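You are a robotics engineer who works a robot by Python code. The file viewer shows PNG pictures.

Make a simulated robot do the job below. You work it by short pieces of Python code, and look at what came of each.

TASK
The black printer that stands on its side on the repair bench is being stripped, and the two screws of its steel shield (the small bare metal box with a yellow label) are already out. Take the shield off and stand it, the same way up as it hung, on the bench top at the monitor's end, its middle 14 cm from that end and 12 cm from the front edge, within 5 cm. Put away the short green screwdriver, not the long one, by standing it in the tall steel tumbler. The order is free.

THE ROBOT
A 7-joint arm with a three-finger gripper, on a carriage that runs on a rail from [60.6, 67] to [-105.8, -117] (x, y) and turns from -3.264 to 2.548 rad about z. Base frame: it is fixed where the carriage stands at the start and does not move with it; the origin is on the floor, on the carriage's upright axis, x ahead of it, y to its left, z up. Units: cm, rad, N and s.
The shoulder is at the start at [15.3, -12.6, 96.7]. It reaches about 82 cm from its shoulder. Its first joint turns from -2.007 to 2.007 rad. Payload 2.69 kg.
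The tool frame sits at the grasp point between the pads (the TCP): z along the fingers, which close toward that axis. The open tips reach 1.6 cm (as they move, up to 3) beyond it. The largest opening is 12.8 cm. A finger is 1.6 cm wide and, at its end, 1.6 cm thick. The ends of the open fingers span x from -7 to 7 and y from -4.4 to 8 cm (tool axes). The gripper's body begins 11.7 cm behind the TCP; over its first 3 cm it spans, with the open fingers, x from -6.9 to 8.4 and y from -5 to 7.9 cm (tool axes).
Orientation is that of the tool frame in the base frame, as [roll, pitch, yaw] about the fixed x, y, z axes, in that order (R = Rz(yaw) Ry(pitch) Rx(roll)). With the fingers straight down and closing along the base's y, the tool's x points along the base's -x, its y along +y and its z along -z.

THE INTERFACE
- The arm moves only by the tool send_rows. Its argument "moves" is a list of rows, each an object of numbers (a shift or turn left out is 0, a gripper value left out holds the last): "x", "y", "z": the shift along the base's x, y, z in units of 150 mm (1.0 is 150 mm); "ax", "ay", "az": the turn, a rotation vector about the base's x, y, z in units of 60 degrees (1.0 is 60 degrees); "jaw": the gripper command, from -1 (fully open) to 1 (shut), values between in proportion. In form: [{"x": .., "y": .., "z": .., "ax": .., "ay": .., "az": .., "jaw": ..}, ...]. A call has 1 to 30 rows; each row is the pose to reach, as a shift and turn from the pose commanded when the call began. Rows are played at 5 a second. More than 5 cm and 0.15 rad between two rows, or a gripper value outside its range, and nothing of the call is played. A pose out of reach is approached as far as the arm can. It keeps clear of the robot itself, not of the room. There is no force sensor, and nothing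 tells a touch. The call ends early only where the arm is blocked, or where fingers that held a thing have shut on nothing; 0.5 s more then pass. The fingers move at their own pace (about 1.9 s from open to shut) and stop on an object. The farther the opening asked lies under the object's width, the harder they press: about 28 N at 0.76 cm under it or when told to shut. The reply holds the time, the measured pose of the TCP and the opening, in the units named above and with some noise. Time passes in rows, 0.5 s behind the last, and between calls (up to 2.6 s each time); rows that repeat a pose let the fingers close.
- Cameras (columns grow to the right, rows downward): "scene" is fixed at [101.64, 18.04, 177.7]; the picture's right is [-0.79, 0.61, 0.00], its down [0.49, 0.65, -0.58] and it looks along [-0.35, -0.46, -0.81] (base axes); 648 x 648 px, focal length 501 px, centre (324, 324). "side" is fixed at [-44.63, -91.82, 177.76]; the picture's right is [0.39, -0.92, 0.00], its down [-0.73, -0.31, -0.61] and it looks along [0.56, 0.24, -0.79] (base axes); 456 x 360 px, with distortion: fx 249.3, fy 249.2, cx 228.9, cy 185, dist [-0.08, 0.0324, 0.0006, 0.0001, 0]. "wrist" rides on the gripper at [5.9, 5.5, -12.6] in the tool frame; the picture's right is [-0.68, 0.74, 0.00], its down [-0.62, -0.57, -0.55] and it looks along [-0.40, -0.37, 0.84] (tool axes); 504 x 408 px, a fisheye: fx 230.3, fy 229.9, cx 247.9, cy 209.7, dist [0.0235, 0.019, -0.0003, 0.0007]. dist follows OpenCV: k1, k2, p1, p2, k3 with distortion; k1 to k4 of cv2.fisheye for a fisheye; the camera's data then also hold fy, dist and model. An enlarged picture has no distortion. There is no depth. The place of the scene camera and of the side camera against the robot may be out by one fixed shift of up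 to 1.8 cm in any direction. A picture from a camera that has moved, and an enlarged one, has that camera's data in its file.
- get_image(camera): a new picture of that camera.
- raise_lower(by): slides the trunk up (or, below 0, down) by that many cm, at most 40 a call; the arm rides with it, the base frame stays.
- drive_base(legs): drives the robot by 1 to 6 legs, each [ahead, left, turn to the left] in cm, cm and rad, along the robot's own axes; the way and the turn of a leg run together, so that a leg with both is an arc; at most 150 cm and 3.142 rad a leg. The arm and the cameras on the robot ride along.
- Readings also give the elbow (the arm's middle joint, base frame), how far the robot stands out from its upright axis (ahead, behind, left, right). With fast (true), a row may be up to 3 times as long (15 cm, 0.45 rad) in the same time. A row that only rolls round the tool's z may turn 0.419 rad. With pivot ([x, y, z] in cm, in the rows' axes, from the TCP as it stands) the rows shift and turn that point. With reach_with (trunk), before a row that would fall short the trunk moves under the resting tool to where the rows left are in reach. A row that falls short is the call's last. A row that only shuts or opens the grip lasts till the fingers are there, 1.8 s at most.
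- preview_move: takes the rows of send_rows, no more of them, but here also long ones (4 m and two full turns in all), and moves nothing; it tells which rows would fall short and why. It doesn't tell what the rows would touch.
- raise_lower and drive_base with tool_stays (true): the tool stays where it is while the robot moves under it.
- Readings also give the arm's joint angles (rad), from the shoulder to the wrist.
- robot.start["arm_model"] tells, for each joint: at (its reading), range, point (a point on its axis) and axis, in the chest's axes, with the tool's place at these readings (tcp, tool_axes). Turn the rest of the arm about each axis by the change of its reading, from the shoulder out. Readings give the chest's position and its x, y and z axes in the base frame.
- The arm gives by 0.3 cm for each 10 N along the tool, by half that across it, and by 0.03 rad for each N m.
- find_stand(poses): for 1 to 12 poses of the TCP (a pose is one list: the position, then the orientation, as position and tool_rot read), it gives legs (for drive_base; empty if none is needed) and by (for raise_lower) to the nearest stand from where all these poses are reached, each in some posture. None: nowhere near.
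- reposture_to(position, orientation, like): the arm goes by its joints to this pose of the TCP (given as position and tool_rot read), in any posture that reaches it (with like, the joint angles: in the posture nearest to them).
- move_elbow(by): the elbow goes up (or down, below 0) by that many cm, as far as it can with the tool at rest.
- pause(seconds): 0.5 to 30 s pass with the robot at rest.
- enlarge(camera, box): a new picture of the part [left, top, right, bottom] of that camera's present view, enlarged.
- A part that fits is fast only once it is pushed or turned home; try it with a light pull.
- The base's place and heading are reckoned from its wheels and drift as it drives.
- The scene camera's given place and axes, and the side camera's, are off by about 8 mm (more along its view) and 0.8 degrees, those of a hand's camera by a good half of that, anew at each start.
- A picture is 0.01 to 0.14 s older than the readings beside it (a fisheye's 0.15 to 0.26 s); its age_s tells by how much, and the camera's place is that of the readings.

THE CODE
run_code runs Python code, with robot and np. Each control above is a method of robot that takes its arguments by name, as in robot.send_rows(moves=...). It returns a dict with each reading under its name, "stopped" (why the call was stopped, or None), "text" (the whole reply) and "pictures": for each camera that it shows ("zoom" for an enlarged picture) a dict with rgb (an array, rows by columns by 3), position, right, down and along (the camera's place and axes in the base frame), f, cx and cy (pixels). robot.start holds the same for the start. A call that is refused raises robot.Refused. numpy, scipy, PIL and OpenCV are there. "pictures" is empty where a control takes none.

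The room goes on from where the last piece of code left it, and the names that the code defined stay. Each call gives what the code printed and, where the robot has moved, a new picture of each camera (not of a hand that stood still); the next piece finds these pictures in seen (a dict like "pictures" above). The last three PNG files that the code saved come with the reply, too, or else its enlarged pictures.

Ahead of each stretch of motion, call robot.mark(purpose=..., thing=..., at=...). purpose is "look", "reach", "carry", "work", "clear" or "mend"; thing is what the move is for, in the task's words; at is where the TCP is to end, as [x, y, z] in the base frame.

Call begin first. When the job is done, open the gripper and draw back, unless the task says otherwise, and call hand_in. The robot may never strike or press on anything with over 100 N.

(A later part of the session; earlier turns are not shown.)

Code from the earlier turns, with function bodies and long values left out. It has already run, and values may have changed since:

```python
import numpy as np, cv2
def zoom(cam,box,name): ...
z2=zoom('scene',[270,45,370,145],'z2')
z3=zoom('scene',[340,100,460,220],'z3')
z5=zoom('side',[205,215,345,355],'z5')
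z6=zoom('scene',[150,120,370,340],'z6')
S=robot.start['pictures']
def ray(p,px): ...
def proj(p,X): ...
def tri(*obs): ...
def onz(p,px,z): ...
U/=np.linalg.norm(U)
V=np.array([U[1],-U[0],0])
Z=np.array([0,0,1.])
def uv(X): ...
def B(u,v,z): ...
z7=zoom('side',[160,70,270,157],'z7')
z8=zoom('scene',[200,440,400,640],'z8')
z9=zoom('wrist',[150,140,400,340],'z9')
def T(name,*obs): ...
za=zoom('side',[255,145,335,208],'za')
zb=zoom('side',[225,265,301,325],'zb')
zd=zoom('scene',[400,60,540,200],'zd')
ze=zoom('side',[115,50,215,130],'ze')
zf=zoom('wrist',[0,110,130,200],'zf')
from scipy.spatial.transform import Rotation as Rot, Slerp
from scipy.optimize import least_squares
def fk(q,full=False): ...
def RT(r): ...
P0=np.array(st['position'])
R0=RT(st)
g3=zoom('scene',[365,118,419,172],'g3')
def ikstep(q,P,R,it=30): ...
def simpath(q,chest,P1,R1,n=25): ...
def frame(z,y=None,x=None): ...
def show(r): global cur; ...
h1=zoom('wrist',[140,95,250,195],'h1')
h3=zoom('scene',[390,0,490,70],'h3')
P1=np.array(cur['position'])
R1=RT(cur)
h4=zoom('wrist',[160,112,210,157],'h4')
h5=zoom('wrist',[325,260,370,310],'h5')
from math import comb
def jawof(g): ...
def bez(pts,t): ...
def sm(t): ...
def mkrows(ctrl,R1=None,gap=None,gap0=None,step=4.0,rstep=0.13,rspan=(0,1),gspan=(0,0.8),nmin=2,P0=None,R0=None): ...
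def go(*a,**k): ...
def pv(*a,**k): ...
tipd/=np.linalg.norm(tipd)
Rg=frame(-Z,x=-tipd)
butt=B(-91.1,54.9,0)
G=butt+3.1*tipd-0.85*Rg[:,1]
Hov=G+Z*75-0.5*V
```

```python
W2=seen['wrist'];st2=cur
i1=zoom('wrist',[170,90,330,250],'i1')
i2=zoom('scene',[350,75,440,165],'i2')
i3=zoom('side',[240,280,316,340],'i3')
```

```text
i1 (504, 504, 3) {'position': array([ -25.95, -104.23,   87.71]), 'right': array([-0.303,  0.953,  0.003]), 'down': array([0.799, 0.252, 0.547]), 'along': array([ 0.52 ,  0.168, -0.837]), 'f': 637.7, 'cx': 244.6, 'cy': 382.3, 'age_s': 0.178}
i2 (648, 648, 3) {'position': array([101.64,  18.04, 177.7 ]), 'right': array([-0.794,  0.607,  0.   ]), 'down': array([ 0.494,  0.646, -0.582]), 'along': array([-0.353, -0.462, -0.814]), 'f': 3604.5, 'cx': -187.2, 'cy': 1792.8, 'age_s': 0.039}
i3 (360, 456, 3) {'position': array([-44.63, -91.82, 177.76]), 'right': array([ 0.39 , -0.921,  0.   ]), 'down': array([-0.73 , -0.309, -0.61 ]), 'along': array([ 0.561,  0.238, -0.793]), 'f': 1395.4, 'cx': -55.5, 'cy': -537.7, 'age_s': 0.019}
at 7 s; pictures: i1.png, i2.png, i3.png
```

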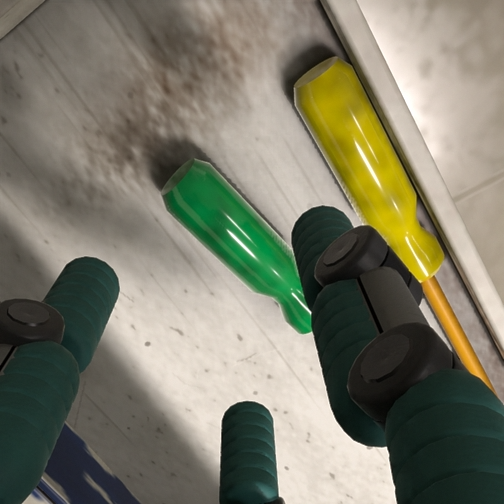

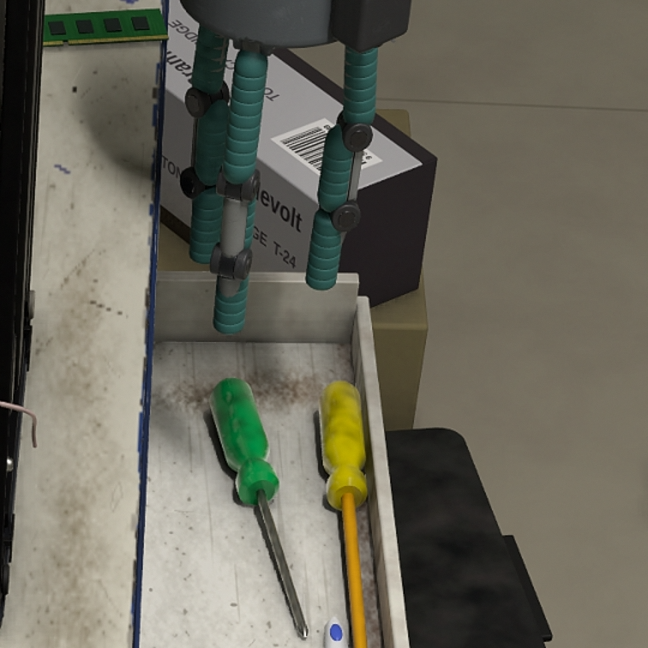

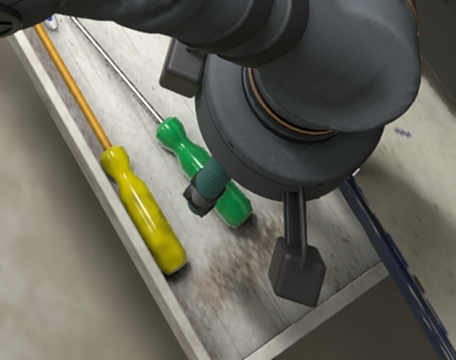

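```python
P2=np.array(st2['position']);R2=RT(st2)
def tipc(P,R,gap,ang,zz): 
    r=gap/2+0.8;return P+R@np.array([np.cos(np.radians(ang))*r,np.sin(np.radians(ang))*r,zz])
for ang in (90,-30,210): print(ang,proj(i1,tipc(P2,R2,5.58,ang,2.3)),proj(i2,tipc(P2,R2,5.58,ang,2.3)))
T('gbutt',(i1,(178,176)),(h4,(127,363)))
T('ybutt',(i1,(316,72)),(h4,(74,171)))
T('ycollar',(i1,(425,275)),(h4,(371,154)))
T('gneck',(i1,(292,296)),(h4,(317,320)))
# bundle adjustment
OBS=[] # (point, camkind, stop, picture, px)
def ob(n,*L):
    for kind,stop,p,px in L: OBS.append((n,kind,stop,p,np.array(px,float)))
sc=lambda p,px:('scene',0,p,px);sd=lambda p,px:('side',0,p,px);wr=lambda s,p,px:('wrist',s,p,px)
ob('corner',sc(z8,(479,538)),sd(z7,(38,92)),wr(0,S['wrist'],(474,184)))
ob('rim',sc(z6,(319.5,483)),sd(z7,(313,183)),wr(0,z9,(273.5,311)))
ob('tip',wr(1,h1,(454,209)),sc(g3,(327,548)),sd(zb,(150,95)),wr(0,zf,(267,261)))
ob('collar',wr(1,h4,(383,304)),sc(g3,(251,304)),sd(zb,(250,212)),wr(0,zf,(203,279)))
ob('gbutt',wr(1,i1,(178,176)),wr(1,h4,(127,363)),sd(zb,(331,311)))
ob('ybutt',wr(1,i1,(316,72)),wr(1,h4,(74,171)),sd(i3,(177,267)))
ob('ycollar',wr(1,i1,(425,275)),wr(1,h4,(371,154)),sc(g3,(399,312)),sd(i3,(110,149)))
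ob('s_tof',sc(z2,(482,209)),sd(za,(80,149)))
ob('s_tow',sc(z2,(121,192)),sd(za,(265,77)))
ob('s_bof',sc(z2,(475,409)),sd(za,(66,228)),wr(1,h5,(260,103)))
ob('longtip',sc(z6,(153,292)),sd(za,(243,47)),wr(0,z9,(93,335)))
ob('dcorner',wr(1,h1,(7,182)),sc(i2,(358,274)),sd(z5,(233,327)))
KNOWN={}
for ang,a,b in ((90,(333,622),(198,271)),(-30,(255,444),(257,331)),(210,(58,550),(319,261))):
    n='f0_%d'%ang;KNOWN[n]=(0,tipc(P0,R0,12.8,ang,1.0));ob(n,sc(zd,a),sd(ze,b))
ob('f0_90',wr(0,z9,(314,49)));ob('f0_210',wr(0,z9,(201,272)))
for ang,a in ((90,(395,248)),(-30,(316,115)),(210,(112,196))):
    n='f1_%d'%ang;KNOWN[n]=(1,tipc(P1,R1,12.8,ang,1.0));ob(n,sc(h3,a))
for ang,a,b in ((90,(323,230),(321,278)),(-30,(91,281),(205,253)),(210,(247,420),(229,321))):
    n='f2_%d'%ang;KNOWN[n]=(1,tipc(P2,R2,5.58,ang,2.35));ob(n,wr(1,i1,a),sc(i2,b))
STOPS={0:np.zeros(3),1:np.array([-44,-48.3,0])}
def corr(p,c):
    M=np.c_[p['right'],p['down'],p['along']];M2=M@Rot.from_rotvec(c[3:]).as_matrix()
    q=dict(p);q['position']=p['position']+M@c[:3];q['right'],q['down'],q['along']=M2.T;return q
def w2o(X,s,dr): # world -> odometry frame of stop s
    if s==0: return X
    d=dr[s];c=STOPS[s]
    return Rot.from_rotvec([0,0,d[2]]).apply(X-c)+c+d[0]*U+d[1]*V
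def o2w(X,s,dr):
    if s==0: return X
    d=dr[s];c=STOPS[s]
    return Rot.from_rotvec([0,0,-d[2]]).apply(X-c-d[0]*U-d[1]*V)+c
def BA(verbose=True):
    global CAL,DR,PTS
    names=sorted({o[0] for o in OBS if o[0] not in KNOWN});ns=len(STOPS)-1
    X0=[tri(*[(o[3],o[4]) for o in OBS if o[0]==n])[0] for n in names]
    x0=np.r_[np.zeros(18+3*ns),np.ravel(X0)]
    def un(x):
        cal={'scene':x[:6],'side':x[6:12],'wrist':x[12:18]};dr={s+1:x[18+3*s:21+3*s] for s in range(ns)}
        pts={n:x[18+3*ns+3*i:21+3*ns+3*i] for i,n in enumerate(names)}
        for n,(s,X) in KNOWN.items(): pts[n]=o2w(X,s,dr)
        return cal,dr,pts
    def res(x):
        cal,dr,pts=un(x);r=[]
        for n,k,s,p,px in OBS:
            X=w2o(pts[n],s,dr);dist=np.linalg.norm(X-p['position'])
            sig=np.hypot(1.2,(0.12 if n in KNOWN else 0.05)*p['f']/dist)
            r+=list((proj(corr(p,cal[k]),X)-px)/sig)
        for k,(a,b) in {'scene':(1.3,0.012),'side':(1.3,0.012),'wrist':(0.4,0.007)}.items(): r+=list(cal[k][:3]/a)+list(cal[k][3:]/b)
        for s in dr: r+=list(dr[s]/np.array([1.5,0.6,0.012]))
        return np.array(r)
    so=least_squares(res,x0,loss='soft_l1',x_scale='jac');CAL,DR,PTS=un(so.x)
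    if verbose:
        print(CAL,DR);r=res(so.x)
        for i,o in enumerate(OBS):
            if np.abs(r[2*i:2*i+2]).max()>2: print('big',o[0],o[1],r[2*i:2*i+2])
        for n in names: print(n,uv(PTS[n]),'now',uv(w2o(PTS[n],ns,DR)))
BA()
```

```text
90 [343.902 234.868] [322.872 295.399]
-30 [101.871 286.181] [206.912 269.382]
210 [263.763 428.664] [231.166 338.955]
gbutt [ -20.2  -104.18   66.06] uv [-90.82  54.9   66.06] [0.59, 0.59]
ybutt [ -24.6  -100.91   65.19] uv [-91.34  49.44  65.19] [0.67, 0.67]
ycollar [-19.06 -94.2   64.65] uv [-82.65  49.04  64.65] [0.6, 0.6]
gneck [-17.05 -98.96  65.6 ] uv [-84.84  53.73  65.6 ] [0.61, 0.61]
{'scene': array([ 0.948,  0.383,  0.372, -0.003, -0.006, -0.003]), 'side': array([0.222, 0.09 , 1.837, 0.005, 0.004, 0.009]), 'wrist': array([ 0.334,  0.   , -0.515, -0.012,  0.011, -0.006])} {1: array([-0.77 , -0.573,  0.002])}
big collar wrist [-3.246  1.128]
collar [-81.64  54.14  64.68] now [-82.28  53.61  64.68]
corner [70.66 59.43 76.05] now [70.04 58.53 76.05]
dcorner [-97.38  49.4   67.43] now [-98.03  48.9   67.43]
gbutt [-89.67  55.72  65.77] now [-90.31  55.2   65.77]
longtip [-23.41 107.36  76.91] now [-23.92 106.69  76.91]
rim [ 9.39 84.06 89.08] now [ 8.82 83.31 89.08]
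s_bof [-48.68  68.71  97.96] now [-49.29  68.1   97.96]
s_tof [-48.77  68.64 106.7 ] now [-49.38  68.03 106.7 ]
s_tow [-48.68  83.53 106.81] now [-49.25  82.91 106.81]
tip [-70.95  51.65  63.89] now [-71.59  51.09  63.89]
ybutt [-90.19  50.08  65.53] now [-90.84  49.56  65.53]
ycollar [-81.42  49.62  64.87] now [-82.08  49.08  64.87]
at 7 s; pictures: none, as the robot has not moved
```

```python
def C(p,k='wrist'): return corr(p,CAL[k])
for px in [(45,95),(100,155),(215,283),(290,345)]: print('edge top',uv(onz(C(W2),px,76)))
for px in [(100,420),(500,421)]: print('edge top',uv(onz(C(h1),px,76)))
for px in [(100,398),(500,398)]: print('edge low',uv(onz(C(h1),px,73.5)))
for px in [(160,100),(150,330)]: print('edge scene',uv(w2o(onz(C(i2,'scene'),px,76),1,DR)))
T('gneck',(C(i1),(292,296)),(C(h4),(317,320)))
T('gbutt',(C(i1),(178,176)),(C(h4),(127,363)))
T('ycollar',(C(i1),(425,275)),(C(h4),(371,154)))
print('mid',uv(onz(C(i1),(232,232),65.3)),uv(onz(C(h4),(220,342),65.3)),uv(w2o(onz(C(g3,'scene'),(220,195),65.3),1,DR)))
print('ymid',uv(onz(C(i1),(355,145),65.2)),uv(onz(C(h4),(190,165),65.2)),uv(w2o(onz(C(g3,'scene'),(390,200),65.2),1,DR)))
```

```text
edge top [-101.29   60.78   76.  ]
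edge top [-95.81  60.1   76.  ]
edge top [-82.55  60.28  76.  ]
edge top [-66.42  59.93  76.  ]
edge top [-92.23  60.42  76.  ]
edge top [-68.58  60.32  76.  ]
edge low [-93.06  60.16  73.5 ]
edge low [-68.56  59.99  73.5 ]
edge scene [-98.94  60.09  76.  ]
edge scene [-78.42  59.86  76.  ]
gneck [-16.51 -98.58  65.63] uv [-84.19  53.88  65.63] [0.04, 0.04]
gbutt [ -19.62 -104.     65.77] uv [-90.3   55.21  65.77] [0.02, 0.02]
ycollar [-18.66 -93.78  64.98] uv [-82.07  49.06  64.98] [0.0, 0.0]
mid [-87.47  54.71  65.3 ] [-87.42  54.65  65.3 ] [-87.    54.71  65.3 ]
ymid [-88.03  49.44  65.2 ] [-87.47  49.38  65.2 ] [-87.34  49.41  65.2 ]
at 7 s; pictures: none, as the robot has not moved
```

```python
G=B(-87.2,54.62,67.15)-0.8*Rg[:,1]
robot.mark(purpose='reach',thing='short green screwdriver',at=G.tolist())
r=go([G+Z*5,G],Rg,gap=5.25,step=2.0,gspan=(0,0.01))
j1=zoom('wrist',[170,110,330,270],'j1')
j2=zoom('scene',[350,90,440,180],'j2')
```

```text
6 rows
stopped None t 8.9 tcp uvz [-86.98  55.25  67.03] rot [-3.138, 0.0, -2.092] gap 5.2 q [1.154, 0.077, 0.948, 1.607, -0.169, 0.677, -2.452] base [-44.01, -48.34, 0.008] chest [-43.78, -48.37, 98.65] elbow [-79.42  41.38 112.62]
j1 (504, 504, 3) {'position': array([ -25.13, -103.83,   79.69]), 'right': array([-0.302,  0.953, -0.003]), 'down': array([0.795, 0.254, 0.551]), 'along': array([ 0.526,  0.165, -0.835]), 'f': 656.5, 'cx': 244.8, 'cy': 317.8, 'age_s': 0.184}
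j2 (648, 648, 3) {'position': array([101.64,  18.04, 177.7 ]), 'right': array([-0.794,  0.607,  0.   ]), 'down': array([ 0.494,  0.646, -0.582]), 'along': array([-0.353, -0.462, -0.814]), 'f': 3604.5, 'cx': -187.2, 'cy': 1684.8, 'age_s': 0.045}
at 9 s; pictures: scene, wrist, side, j1.png, j2.png
```

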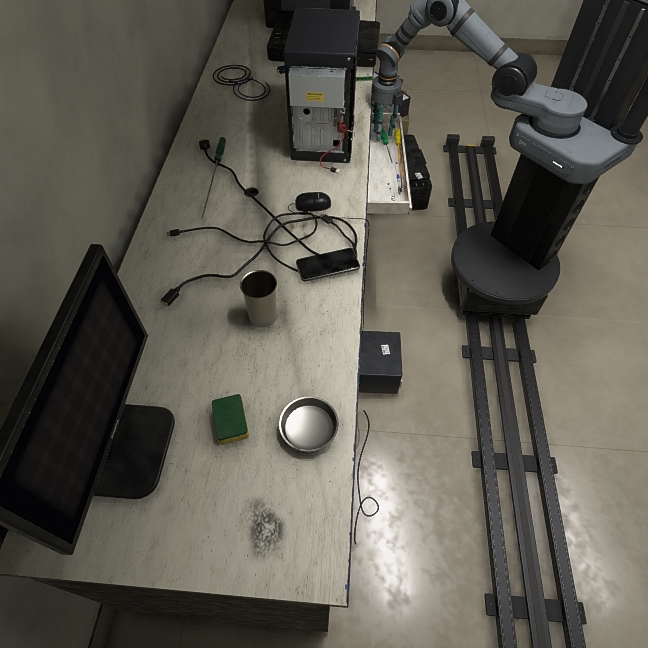

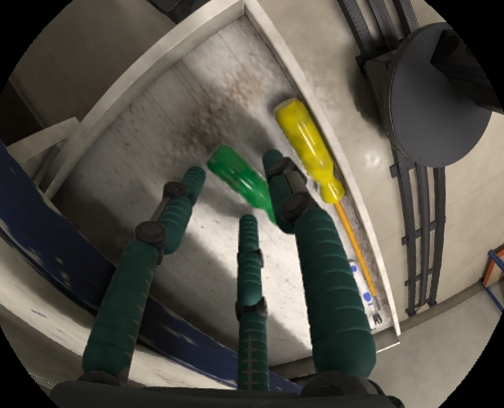

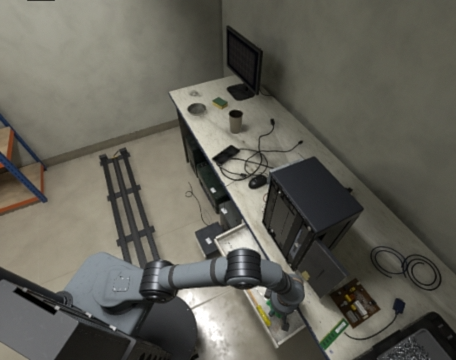

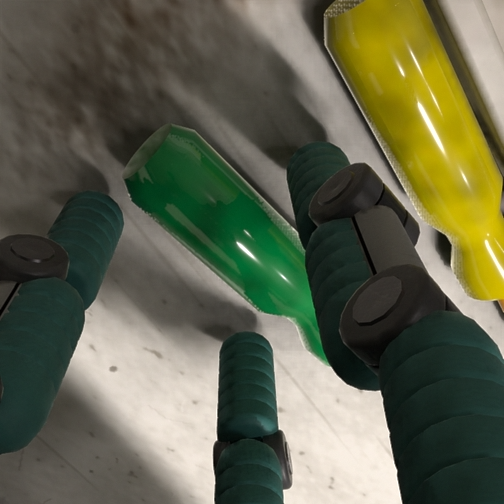

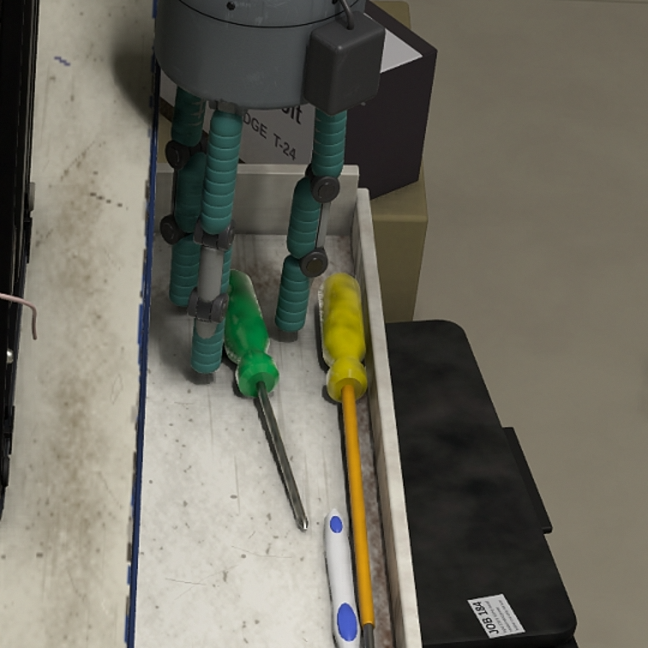

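```python
r=robot.send_rows(moves=[{'jaw':1.0}]);show(r)
j3=zoom('wrist',[170,110,330,270],'j3')
j4=zoom('scene',[350,90,440,180],'j4')
```

```text
stopped None t 9.8 tcp uvz [-86.98  55.24  67.03] rot [-3.138, 0.001, -2.092] gap 3.73 q [1.154, 0.077, 0.948, 1.609, -0.169, 0.677, -2.452] base [-44.01, -48.34, 0.008] chest [-43.77, -48.37, 98.65] elbow [-79.42  41.38 112.62]
j3 (504, 504, 3) {'position': array([ -25.13, -103.83,   79.69]), 'right': array([-0.302,  0.953, -0.003]), 'down': array([0.795, 0.254, 0.551]), 'along': array([ 0.526,  0.165, -0.834]), 'f': 656.5, 'cx': 244.8, 'cy': 317.8, 'age_s': 0.17}
j4 (648, 648, 3) {'position': array([101.64,  18.04, 177.7 ]), 'right': array([-0.794,  0.607,  0.   ]), 'down': array([ 0.494,  0.646, -0.582]), 'along': array([-0.353, -0.462, -0.814]), 'f': 3604.5, 'cx': -187.2, 'cy': 1684.8, 'age_s': 0.031}
at 10 s; pictures: scene, wrist, side, j3.png, j4.png
```

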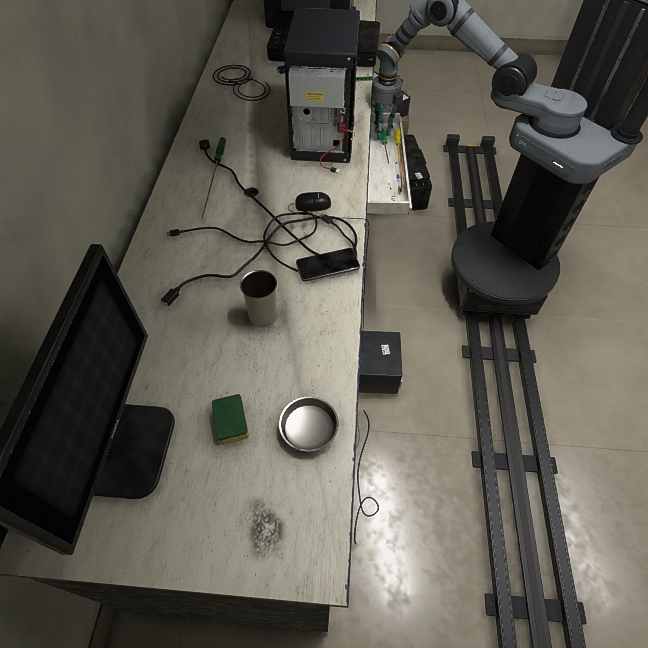

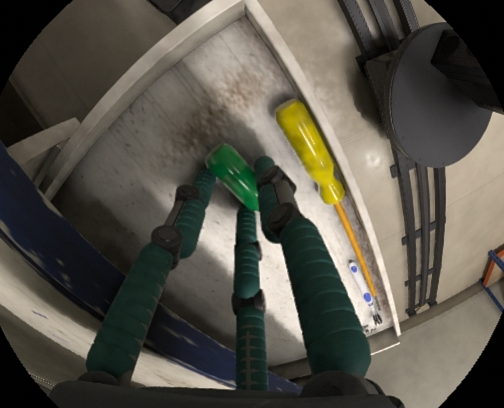

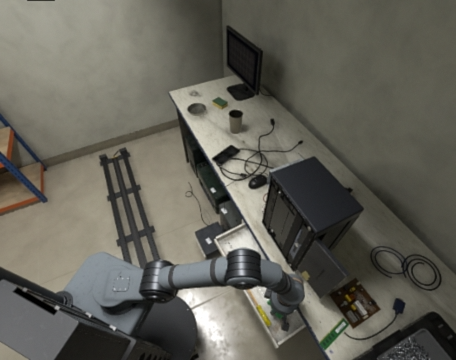

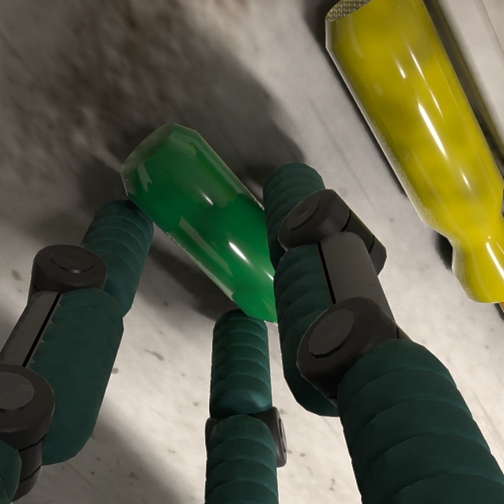

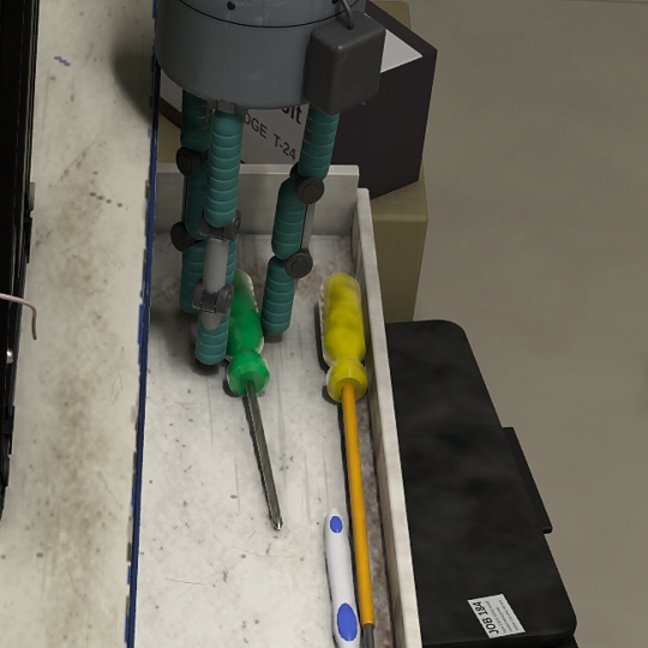

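```python
st3=cur;P3=np.array(cur['position']);R3=RT(cur)
tipn=w2o(onz(C(j4,'scene'),(280,531),63.85),1,DR);coln=w2o(onz(C(j4,'scene'),(250,383),64.8),1,DR)
print(uv(tipn),uv(coln),R3.T@(tipn-P3),R3.T@(coln-P3))
qc=np.array(cur['joint angles'])
def simpath(q,chest,P1,R1,n=25,pr=5):
    p,r=fk(q);s=Slerp([0,1],Rot.from_matrix([r,R1]));w=0;mx=0
    for k,t in enumerate(np.linspace(0,1,n+1)[1:]):
        q2,e=ikstep(q,p+(P1-chest-p)*t,s(t).as_matrix());w=max(w,e);mx=max(mx,np.abs(q2-q).max());q=q2
        if (k+1)%pr==0: print('   ',np.round(q,2))
    print('  worst',round(w,4),'maxstep',round(mx,2),'angle',round(np.degrees(Rot.from_matrix(R1@r.T).magnitude())));return q
ql=simpath(qc,np.array(cur['chest position']),B(-82,50,92),R3,pr=25)
for ub,phi in ((-10,45),(-10,60),(0,70),(15,90)):
    print(ub,phi);ch=B(ub,0,98.7);a=np.radians(phi);Rt=frame(np.cos(a)*U+np.sin(a)*V,x=Z)
    q=simpath(ql,ch,B(8,82,109),Rt)
    q=simpath(q,ch,B(8,82,93),Rt,pr=25)
    q=simpath(q,ch,B(-49,58,104),frame(V,x=Z),pr=25)
    q=simpath(q,ch,B(-49,70,104),frame(V,x=Z),pr=25)
```

```text
[-71.53  52.25  63.85] [-82.22  54.05  64.8 ] [-15.737  -0.341   3.197] [-4.904  0.168  2.234]
    [ 1.15  0.02  0.28  1.66 -0.4   1.41 -2.63]
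  worst 0.0 maxstep 0.04 angle 0
-10 45
    [ 1.07 -0.06  0.06  1.9  -0.18  0.95 -2.68]
    [ 1.1  -0.27 -0.02  2.07  0.16  0.44 -2.88]
    [ 1.95 -1.47  0.41  1.65  0.37  0.04 -3.  ]
    [ 1.78 -1.24  0.56  1.57 -0.62 -0.5  -2.08]
    [ 1.52 -0.9   0.86  1.1  -0.89 -0.89 -1.93]
  worst 1.353 maxstep 1.23 angle 140
    [ 1.61 -1.    1.21  1.07 -0.57 -1.09 -2.23]
  worst 0.0 maxstep 0.02 angle 0
    [ 1.95 -0.27  0.57  1.96 -0.62 -1.46 -2.2 ]
  worst 0.0001 maxstep 0.1 angle 45
    [ 1.78 -0.26  0.76  1.56 -0.64 -1.2  -2.16]
  worst 0.0 maxstep 0.02 angle 0
-10 60
    [ 1.02 -0.05  0.07  1.89 -0.27  0.97 -2.57]
    [ 0.93 -0.12 -0.03  2.06 -0.19  0.47 -2.52]
    [ 0.89 -0.2   0.03  2.16 -0.14 -0.09 -2.49]
    [ 0.92 -0.27  0.24  2.08 -0.18 -0.62 -2.47]
    [ 0.95 -0.3   0.55  1.72 -0.38 -0.94 -2.43]
  worst 0.0001 maxstep 0.11 angle 131
    [ 0.95 -0.3   0.94  1.78 -0.07 -1.4  -2.55]
  worst 0.0 maxstep 0.02 angle 0
    [ 1.79 -0.04  0.56  1.98 -0.67 -1.51 -2.17]
  worst 0.0 maxstep 0.07 angle 30
    [ 1.64 -0.07  0.75  1.58 -0.67 -1.25 -2.13]
  worst 0.0 maxstep 0.02 angle 0
0 70
    [ 1.04 -0.03  0.09  1.85 -0.31  1.   -2.56]
    [ 0.95 -0.08 -0.    2.02 -0.27  0.51 -2.49]
    [ 0.86 -0.04  0.03  2.14 -0.28 -0.05 -2.42]
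    [ 0.83 -0.    0.21  2.12 -0.25 -0.61 -2.45]
    [ 0.88 -0.05  0.49  1.84 -0.34 -1.   -2.45]
  worst 0.0 maxstep 0.12 angle 124
    [ 0.85 -0.01  0.9   1.9  -0.04 -1.5  -2.55]
  worst 0.0 maxstep 0.02 angle 0
    [ 1.73  0.18  0.8   1.46 -0.87 -1.5  -1.86]
  worst 0.0 maxstep 0.09 angle 20
    [ 1.64  0.07  1.04  0.95 -0.97 -1.21 -1.73]
  worst 0.0 maxstep 0.03 angle 0
15 90
    [ 1.05 -0.01  0.14  1.78 -0.39  1.05 -2.52]
    [ 0.96 -0.01  0.07  1.92 -0.46  0.61 -2.37]
    [ 0.68  0.35  0.11  2.02 -0.76  0.05 -2.05]
    [ 0.24  0.96  0.37  1.83 -0.56 -0.5  -2.27]
    [ 0.27  0.94  0.6   1.62 -0.46 -0.91 -2.36]
  worst 0.0001 maxstep 0.22 angle 113
    [ 0.19  1.03  1.    1.61 -0.19 -1.3  -2.51]
  worst 0.0 maxstep 0.02 angle 0
    [ 1.95 -2.36  2.71  0.03 -2.86 -2.86 -3.  ]
  worst 2.8043 maxstep 2.42 angle 0
    [ 1.95 -2.36  2.71  0.03 -2.86 -2.86 -3.  ]
  worst 2.9585 maxstep 0 angle 83
at 10 s; pictures: none, as the robot has not moved
```

```python
robot.mark(purpose='carry',thing='short green screwdriver',at=B(8,82,93).tolist())
r=go([P3+Z*16,B(-83,50.5,92)],R3,step=3.5)
k1=zoom('wrist',[170,110,330,270],'k1')
k2=zoom('scene',[350,20,460,130],'k2')
k3=zoom('side',[190,250,304,340],'k3')
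```

```text
10 rows
stopped None t 12.3 tcp uvz [-82.67  50.38  92.24] rot [-3.14, 0.0, -2.092] gap 3.73 q [1.162, 0.024, 0.298, 1.628, -0.41, 1.435, -2.644] base [-44.02, -48.34, 0.008] chest [-43.77, -48.38, 98.65] elbow [-73.06  29.52 125.02]
k1 (504, 504, 3) {'position': array([-25.91, -97.36, 104.77]), 'right': array([-0.304,  0.953, -0.001]), 'down': array([0.796, 0.254, 0.55 ]), 'along': array([ 0.524,  0.167, -0.835]), 'f': 656.5, 'cx': 244.8, 'cy': 317.8, 'age_s': 0.162}
k2 (648, 648, 3) {'position': array([101.64,  18.04, 177.7 ]), 'right': array([-0.794,  0.607,  0.   ]), 'down': array([ 0.494,  0.646, -0.582]), 'along': array([-0.353, -0.462, -0.814]), 'f': 2949.1, 'cx': -153.2, 'cy': 1790.8, 'age_s': 0.023}
k3 (360, 456, 3) {'position': array([-44.63, -91.82, 177.76]), 'right': array([ 0.39 , -0.921,  0.   ]), 'down': array([-0.73 , -0.309, -0.61 ]), 'along': array([ 0.561,  0.238, -0.793]), 'f': 947.3, 'cx': 156.8, 'cy': -248.6, 'age_s': 0.037}
at 12 s; pictures: scene, wrist, side, k1.png, k2.png, k3.png
```

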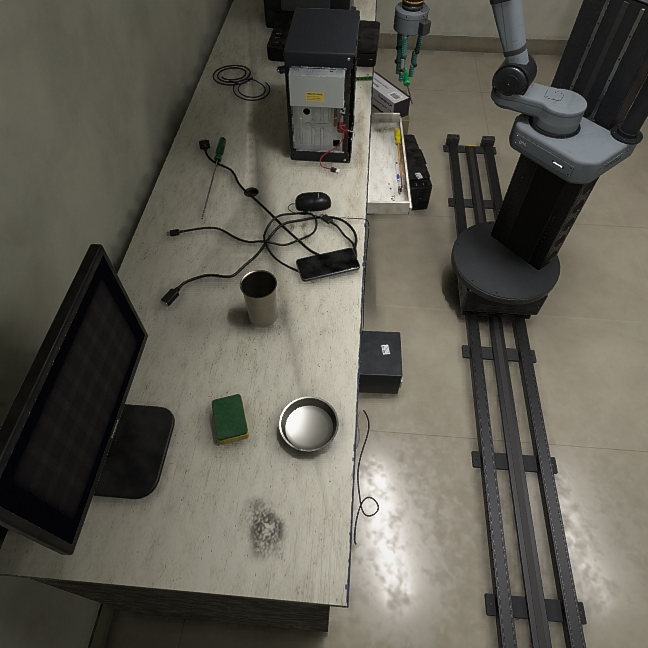

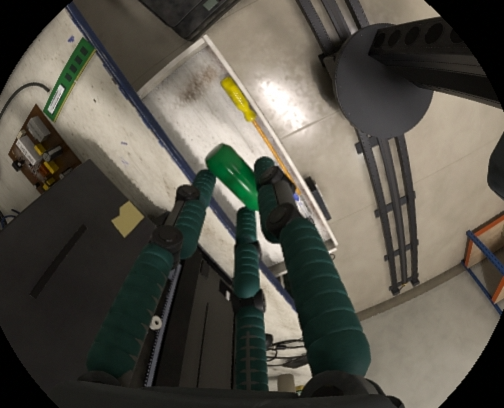

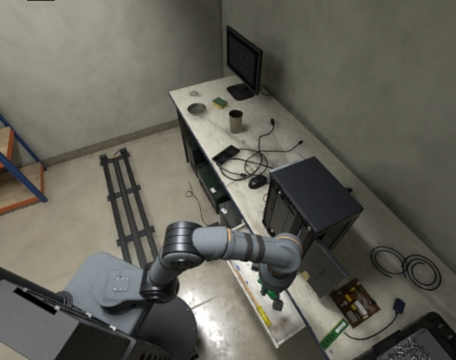

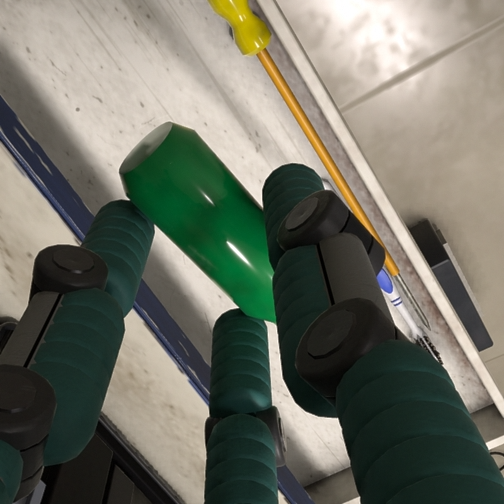

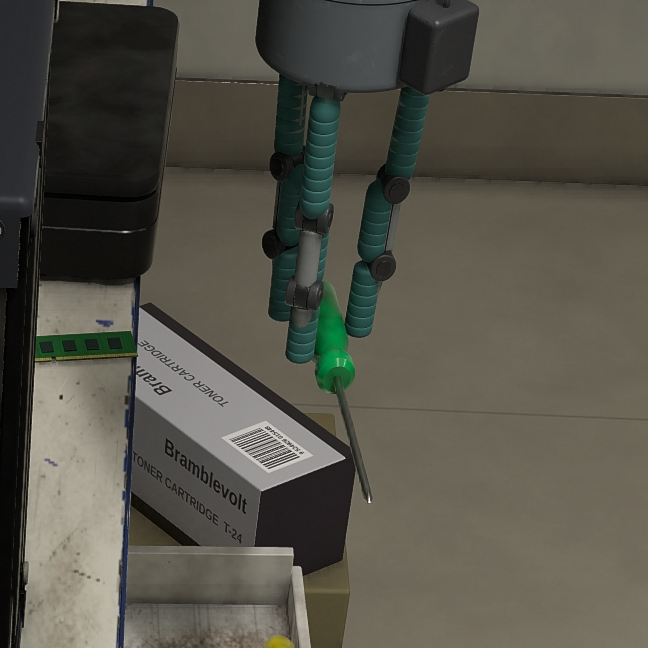

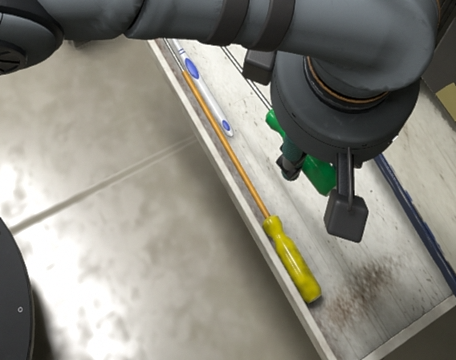

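```python
d=55*U;h=cur['robot x, y, heading'][2]
r=robot.drive_base(legs=[[d[0]*np.cos(h)+d[1]*np.sin(h),-d[0]*np.sin(h)+d[1]*np.cos(h),0]]);show(r)
st4=cur
l1=zoom('scene',[370,90,480,200],'l1')
l2=zoom('side',[160,100,260,180],'l2')
l3=zoom('scene',[225,260,295,330],'l3')
```

```text
stopped None t 15.8 tcp uvz [-27.37  50.36  92.32] rot [-3.14, 0.001, -2.086] gap 3.73 q [1.162, 0.026, 0.298, 1.63, -0.408, 1.433, -2.642] base [-7.12, -8.01, 0.014] chest [-6.88, -7.6, 98.79] elbow [-17.66  29.37 125.2 ]
l1 (648, 648, 3) {'position': array([101.64,  18.04, 177.7 ]), 'right': array([-0.794,  0.607,  0.   ]), 'down': array([ 0.494,  0.646, -0.582]), 'along': array([-0.353, -0.462, -0.814]), 'f': 2949.1, 'cx': -271.0, 'cy': 1378.5, 'age_s': 0.022}
l2 (360, 456, 3) {'position': array([-44.63, -91.82, 177.76]), 'right': array([ 0.39 , -0.921,  0.   ]), 'down': array([-0.73 , -0.309, -0.61 ]), 'along': array([ 0.561,  0.238, -0.793]), 'f': 1101.4, 'cx': 312.9, 'cy': 381.5, 'age_s': 0.036}
l3 (648, 648, 3) {'position': array([101.64,  18.04, 177.7 ]), 'right': array([-0.794,  0.607,  0.   ]), 'down': array([ 0.494,  0.646, -0.582]), 'along': array([-0.353, -0.462, -0.814]), 'f': 4634.3, 'cx': 916.5, 'cy': 592.5, 'age_s': 0.022}
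at 16 s; pictures: scene, wrist, side, l1.png, l2.png, l3.png
```

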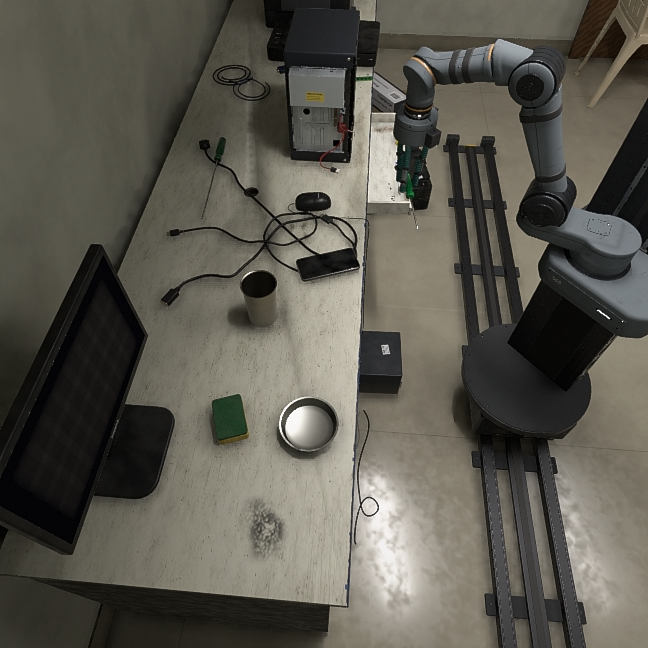

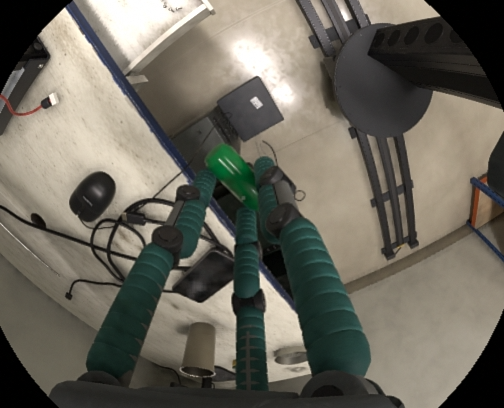

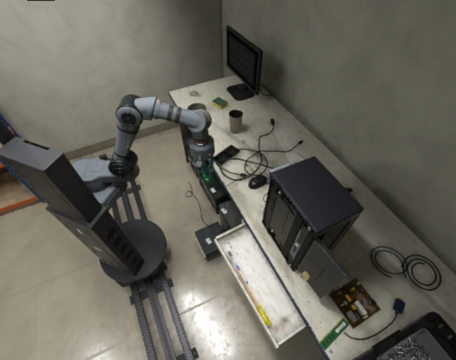

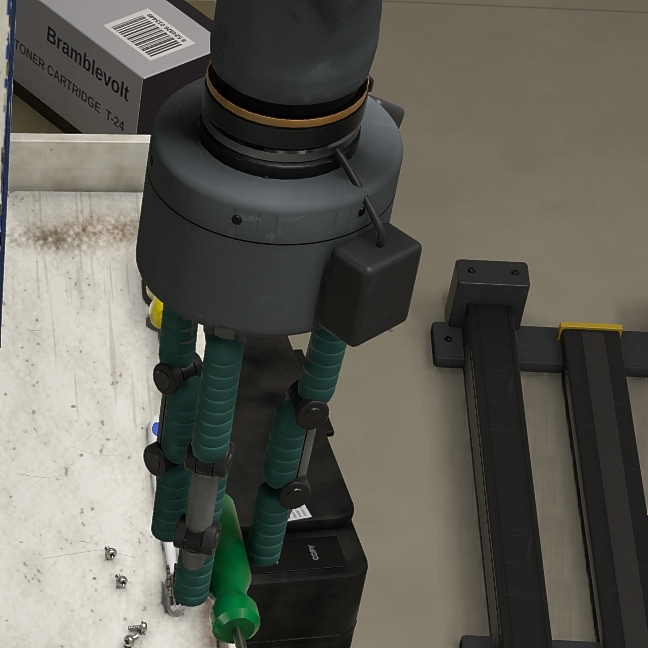

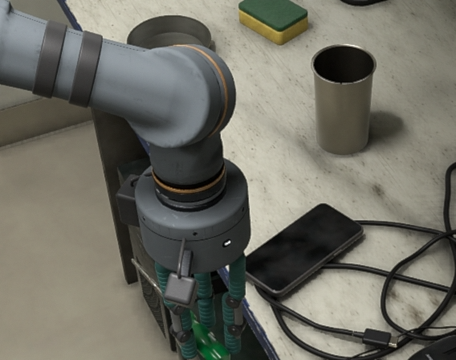

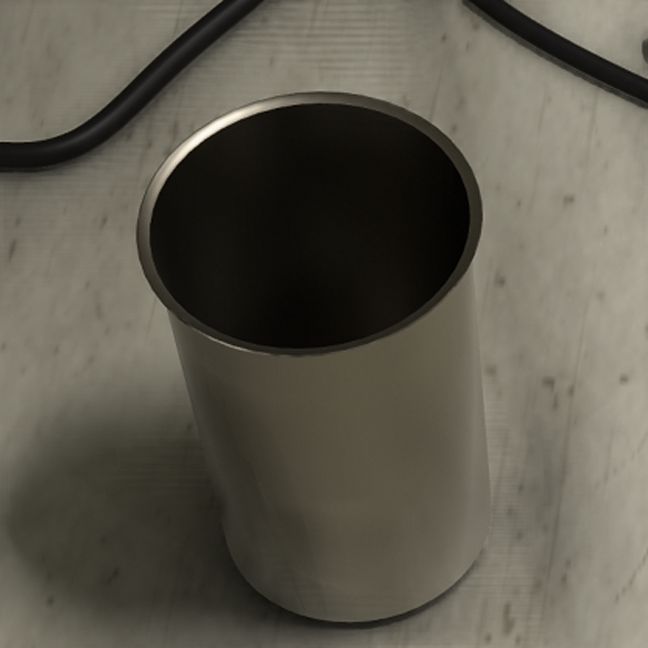

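```python
W4=seen['wrist'];P4=np.array(st4['position']);R4=RT(st4)
STOPS[2]=np.array([-7.1,-8,0])
for ang,a in ((90,(264,551)),(-30,(168,527)),(210,(192,591))):
    n='f4_%d'%ang;KNOWN[n]=(2,tipc(P4,R4,3.73,ang,2.35));ob(n,sc(l1,a))
ob('rim',sc(l3,(309.5,223)),sd(l2,(344,63.5)))
BA()
cs=C(l3,'scene');zr=PTS['rim'][2]
rim=[onz(cs,px,zr) for px in [(137,232),(482,214),(320,92),(300,355),(180,140),(440,305),(440,130),(180,322)]]
print([np.round(np.linalg.norm(x-PTS['rim']),2) for x in rim])
bs=[onz(cs,px,76) for px in [(224,535),(345,622),(489,530),(270,603),(440,596)]]
print([np.round(np.linalg.norm((x-PTS['rim'])[:2]),2) for x in bs])
m1=zoom('wrist',[165,305,245,385],'m1')
m2=zoom('wrist',[10,0,220,130],'m2')
m3=zoom('scene',[375,160,455,240],'m3')
```

```text
{'scene': array([ 0.926,  0.393,  0.353, -0.003, -0.006, -0.002]), 'side': array([0.208, 0.114, 1.815, 0.005, 0.004, 0.009]), 'wrist': array([ 0.336, -0.002, -0.518, -0.012,  0.01 , -0.006])} {1: array([-0.757, -0.557,  0.002]), 2: array([ 0.089, -0.133, -0.002])}
big collar wrist [-3.295  1.134]
collar [-81.65  54.13  64.68] now [-81.69  53.83  64.68]
corner [70.68 59.44 76.06] now [70.63 59.49 76.06]
dcorner [-97.39  49.38  67.43] now [-97.41  49.05  67.43]
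gbutt [-89.68  55.7   65.77] now [-89.72  55.39  65.77]
longtip [-23.42 107.37  76.91] now [-23.57 107.21  76.91]
rim [ 9.38 84.1  89.06] now [ 9.28 84.01 89.06]
s_bof [-48.7   68.71  97.95] now [-48.76  68.49  97.95]
s_tof [-48.79  68.63 106.7 ] now [-48.85  68.41 106.7 ]
s_tow [-48.69  83.52 106.81] now [-48.79  83.3  106.81]
tip [-70.96  51.64  63.88] now [-70.99  51.37  63.88]
ybutt [-90.21  50.06  65.53] now [-90.23  49.75  65.53]
ycollar [-81.44  49.6   64.87] now [-81.46  49.31  64.87]
[np.float64(4.26), np.float64(4.26), np.float64(4.31), np.float64(4.15), np.float64(4.41), np.float64(4.27), np.float64(4.3), np.float64(4.28)]
[np.float64(3.76), np.float64(2.91), np.float64(3.4), np.float64(3.26), np.float64(3.01)]
m1 (504, 504, 3) {'position': array([ 11.13, -56.36, 104.72]), 'right': array([-0.308,  0.951, -0.005]), 'down': array([0.793, 0.26 , 0.55 ]), 'along': array([ 0.525,  0.166, -0.835]), 'f': 939.1, 'cx': 474.1, 'cy': -411.5, 'age_s': 0.161}
m2 (504, 504, 3) {'position': array([ 11.13, -56.36, 104.72]), 'right': array([-0.308,  0.951, -0.005]), 'down': array([0.793, 0.26 , 0.55 ]), 'along': array([ 0.525,  0.166, -0.835]), 'f': 249.7, 'cx': 535.4, 'cy': 535.4, 'age_s': 0.161}
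m3 (648, 648, 3) {'position': array([101.64,  18.04, 177.7 ]), 'right': array([-0.794,  0.607,  0.   ]), 'down': array([ 0.494,  0.646, -0.582]), 'along': array([-0.353, -0.462, -0.814]), 'f': 4055.0, 'cx': -413.1, 'cy': 1328.4, 'age_s': 0.022}
at 16 s; pictures: m1.png, m2.png, m3.png
```

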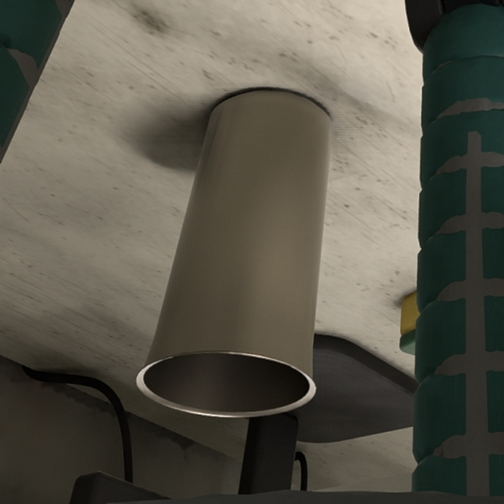

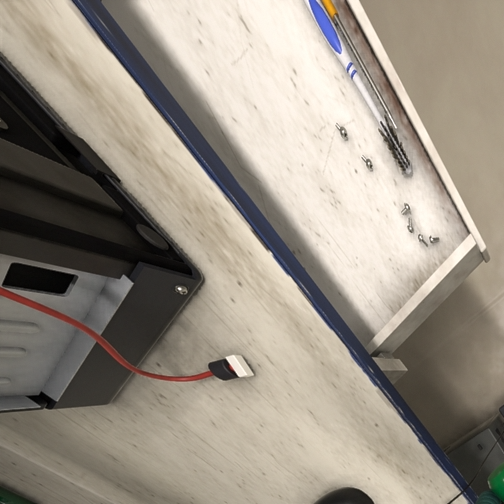

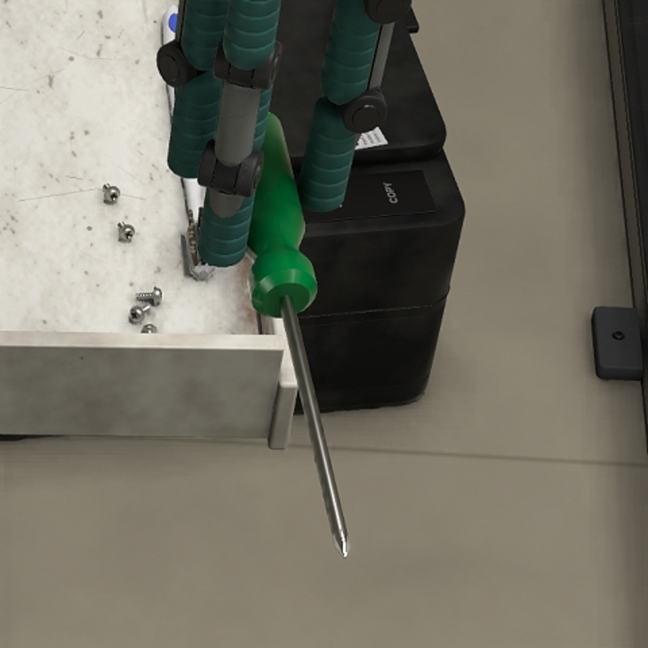

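```python
ob('rim',wr(2,m1,(226,384)));BA(False);print(DR,uv(w2o(PTS['rim'],2,DR)))
RIM=w2o(PTS['rim'],2,DR)
tipT=np.array([-15.74,-0.34,3.2])
print('tip check',proj(C(m3,'scene'),o2w(P4+R4@tipT,2,DR)))
def Rtum(phi,pit):
    a=np.radians(phi);p=np.radians(pit);hd=np.cos(a)*U+np.sin(a)*V
    return frame(np.cos(p)*hd-np.sin(p)*Z,x=Z),hd
def rowsim(rows,pts=()):
    P=np.array(cur['position']);R=RT(cur);q=np.array(cur['joint angles']);ch=np.array(cur['chest position']);A=np.array(cur['chest axes']).T
    for w in rows:
        p=P+15*np.array([w['x'],w['y'],w['z']]);r=Rot.from_rotvec(np.array([w['ax'],w['ay'],w['az']])*np.pi/3).as_matrix()@R
        q,e=ikstep(q,A.T@(p-ch),A.T@r)
        print(uv(p),[uv(p+r@x) for x in pts],np.round(q,2),round(e,3))
for phi in (62,70):
    Rt,hd=Rtum(phi,14)
    Ph=RIM+4*Z+0.6*hd-Rt@tipT
    rows=mkrows([(P4+Ph)/2+Z*8,Ph],Rt,step=4,rstep=0.135)
    rowsim(rows,[tipT]);print(robot.preview_move(moves=rows)['text'])
```

```text
{1: array([-0.827, -0.555,  0.003]), 2: array([-0.05 , -0.18 ,  0.001])} [ 9.4  83.87 89.13]
tip check [345.961 551.51 ]
[-26.79  50.9   92.83] [array([-11.46,  47.51,  89.43])] [ 1.15  0.02  0.28  1.63 -0.41  1.42 -2.65] 0.0
[-25.06  52.53  94.31] [array([-10.11,  48.29,  90.21])] [ 1.12 -0.    0.23  1.64 -0.39  1.38 -2.65] 0.0
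[-22.74  54.71  96.18] [array([-8.43, 49.46, 91.1 ])] [ 1.09 -0.03  0.18  1.66 -0.37  1.32 -2.66] 0.0
[-20.42  56.89  97.92] [array([-6.87, 50.78, 91.8 ])] [ 1.05 -0.06  0.14  1.66 -0.36  1.24 -2.66] 0.0
[-18.1   59.06  99.54] [array([-5.44, 52.27, 92.35])] [ 1.02 -0.09  0.11  1.67 -0.34  1.16 -2.67] 0.0
[-15.78  61.24 101.03] [array([-4.1 , 53.94, 92.76])] [ 0.99 -0.11  0.08  1.68 -0.32  1.07 -2.67] 0.0
[-13.46  63.42 102.39] [array([-2.84, 55.81, 93.05])] [ 0.96 -0.14  0.07  1.69 -0.3   0.96 -2.68] 0.0
[-11.15  65.59 103.63] [array([-1.64, 57.86, 93.24])] [ 0.94 -0.17  0.07  1.7  -0.28  0.85 -2.7 ] 0.0
[ -8.83  67.77 104.75] [array([-0.49, 60.12, 93.35])] [ 0.93 -0.21  0.08  1.71 -0.25  0.72 -2.72] 0.0
[ -6.51  69.95 105.74] [array([ 0.64, 62.57, 93.39])] [ 0.93 -0.25  0.1   1.72 -0.21  0.59 -2.75] 0.0
[ -4.19  72.12 106.61] [array([ 1.77, 65.21, 93.39])] [ 0.95 -0.3   0.13  1.71 -0.16  0.46 -2.8 ] 0.0
[ -1.87  74.3  107.35] [array([ 2.92, 68.04, 93.35])] [ 0.99 -0.38  0.18  1.69 -0.09  0.34 -2.88] 0.0
[  0.44  76.48 107.97] [array([ 4.11, 71.03, 93.3 ])] [ 1.07 -0.52  0.26  1.63  0.    0.22 -2.98] 0.0
[  2.76  78.65 108.46] [array([ 5.37, 74.19, 93.25])] [ 1.27 -0.79  0.39  1.48 -0.    0.16 -3.  ] 0.0
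[  5.08  80.83 108.82] [array([ 6.7 , 77.48, 93.19])] [ 1.68 -1.28  0.72  0.96 -0.08  0.3  -3.  ] 0.061
[  7.4   83.   109.06] [array([ 8.14, 80.89, 93.16])] [ 1.79 -1.39  1.06  0.33 -0.    0.57 -3.  ] 0.357
[  9.14  84.64 109.16] [array([ 9.29, 83.52, 93.14])] [ 1.67 -1.24  1.22  0.03  0.06  0.7  -3.  ] 0.539
[  9.72  85.18 109.18] [array([ 9.69, 84.4 , 93.13])] [ 1.63 -1.2   1.23  0.03  0.09  0.69 -3.  ] 0.594
would fall short: row 15, 16, 17, 18 (row 15: joint 7 at its end (1 is at the shoulder); short by 0.5 cm and 0.017 rad; another posture of the arm reaches the last pose; with reach_with the robot looks for a place from which the rows are in reach)
[-26.8   50.9   92.83] [array([-11.47,  47.53,  89.41])] [ 1.15  0.02  0.28  1.63 -0.41  1.42 -2.64] 0.0
[-25.07  52.54  94.31] [array([-10.11,  48.39,  90.16])] [ 1.12 -0.    0.24  1.64 -0.4   1.38 -2.64] 0.0
[-22.76  54.72  96.18] [array([-8.42, 49.64, 91.  ])] [ 1.08 -0.03  0.19  1.65 -0.39  1.33 -2.63] 0.0
[-20.45  56.89  97.92] [array([-6.85, 51.04, 91.68])] [ 1.03 -0.06  0.15  1.65 -0.39  1.26 -2.62] 0.0
[-18.15  59.07  99.54] [array([-5.4 , 52.6 , 92.21])] [ 0.99 -0.08  0.11  1.66 -0.39  1.18 -2.61] 0.0
[-15.84  61.25 101.03] [array([-4.03, 54.33, 92.61])] [ 0.96 -0.11  0.09  1.67 -0.39  1.09 -2.6 ] 0.0
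[-13.53  63.43 102.39] [array([-2.75, 56.23, 92.9 ])] [ 0.92 -0.13  0.08  1.67 -0.39  0.99 -2.59] 0.0
[-11.23  65.61 103.63] [array([-1.53, 58.31, 93.1 ])] [ 0.89 -0.15  0.08  1.68 -0.39  0.88 -2.58] 0.0
[ -8.92  67.79 104.75] [array([-0.36, 60.57, 93.23])] [ 0.87 -0.17  0.09  1.69 -0.39  0.77 -2.57] 0.0
[ -6.61  69.96 105.74] [array([ 0.79, 63.02, 93.29])] [ 0.85 -0.19  0.1   1.7  -0.4   0.64 -2.56] 0.0
[ -4.31  72.14 106.61] [array([ 1.92, 65.63, 93.31])] [ 0.83 -0.21  0.13  1.7  -0.4   0.51 -2.56] 0.0
[ -2.    74.32 107.35] [array([ 3.07, 68.42, 93.29])] [ 0.83 -0.23  0.17  1.7  -0.4   0.37 -2.56] 0.0
[  0.3   76.5  107.97] [array([ 4.25, 71.36, 93.26])] [ 0.82 -0.25  0.21  1.68 -0.4   0.24 -2.56] 0.0
[  2.61  78.68 108.46] [array([ 5.47, 74.45, 93.22])] [ 0.84 -0.28  0.28  1.65 -0.4   0.11 -2.58] 0.0
[  4.92  80.86 108.82] [array([ 6.76, 77.67, 93.18])] [ 0.87 -0.34  0.35  1.6  -0.41 -0.01 -2.59] 0.0
[  7.22  83.03 109.06] [array([ 8.14, 81.01, 93.15])] [ 0.95 -0.44  0.45  1.5  -0.44 -0.1  -2.59] 0.0
[  8.95  84.67 109.16] [array([ 9.23, 83.57, 93.14])] [ 1.02 -0.53  0.55  1.4  -0.53 -0.15 -2.54] 0.0
[  9.53  85.21 109.18] [array([ 9.61, 84.43, 93.13])] [ 1.04 -0.55  0.58  1.35 -0.57 -0.16 -2.51] 0.0
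every row is in reach
at 16 s; pictures: scene, wrist, side
```

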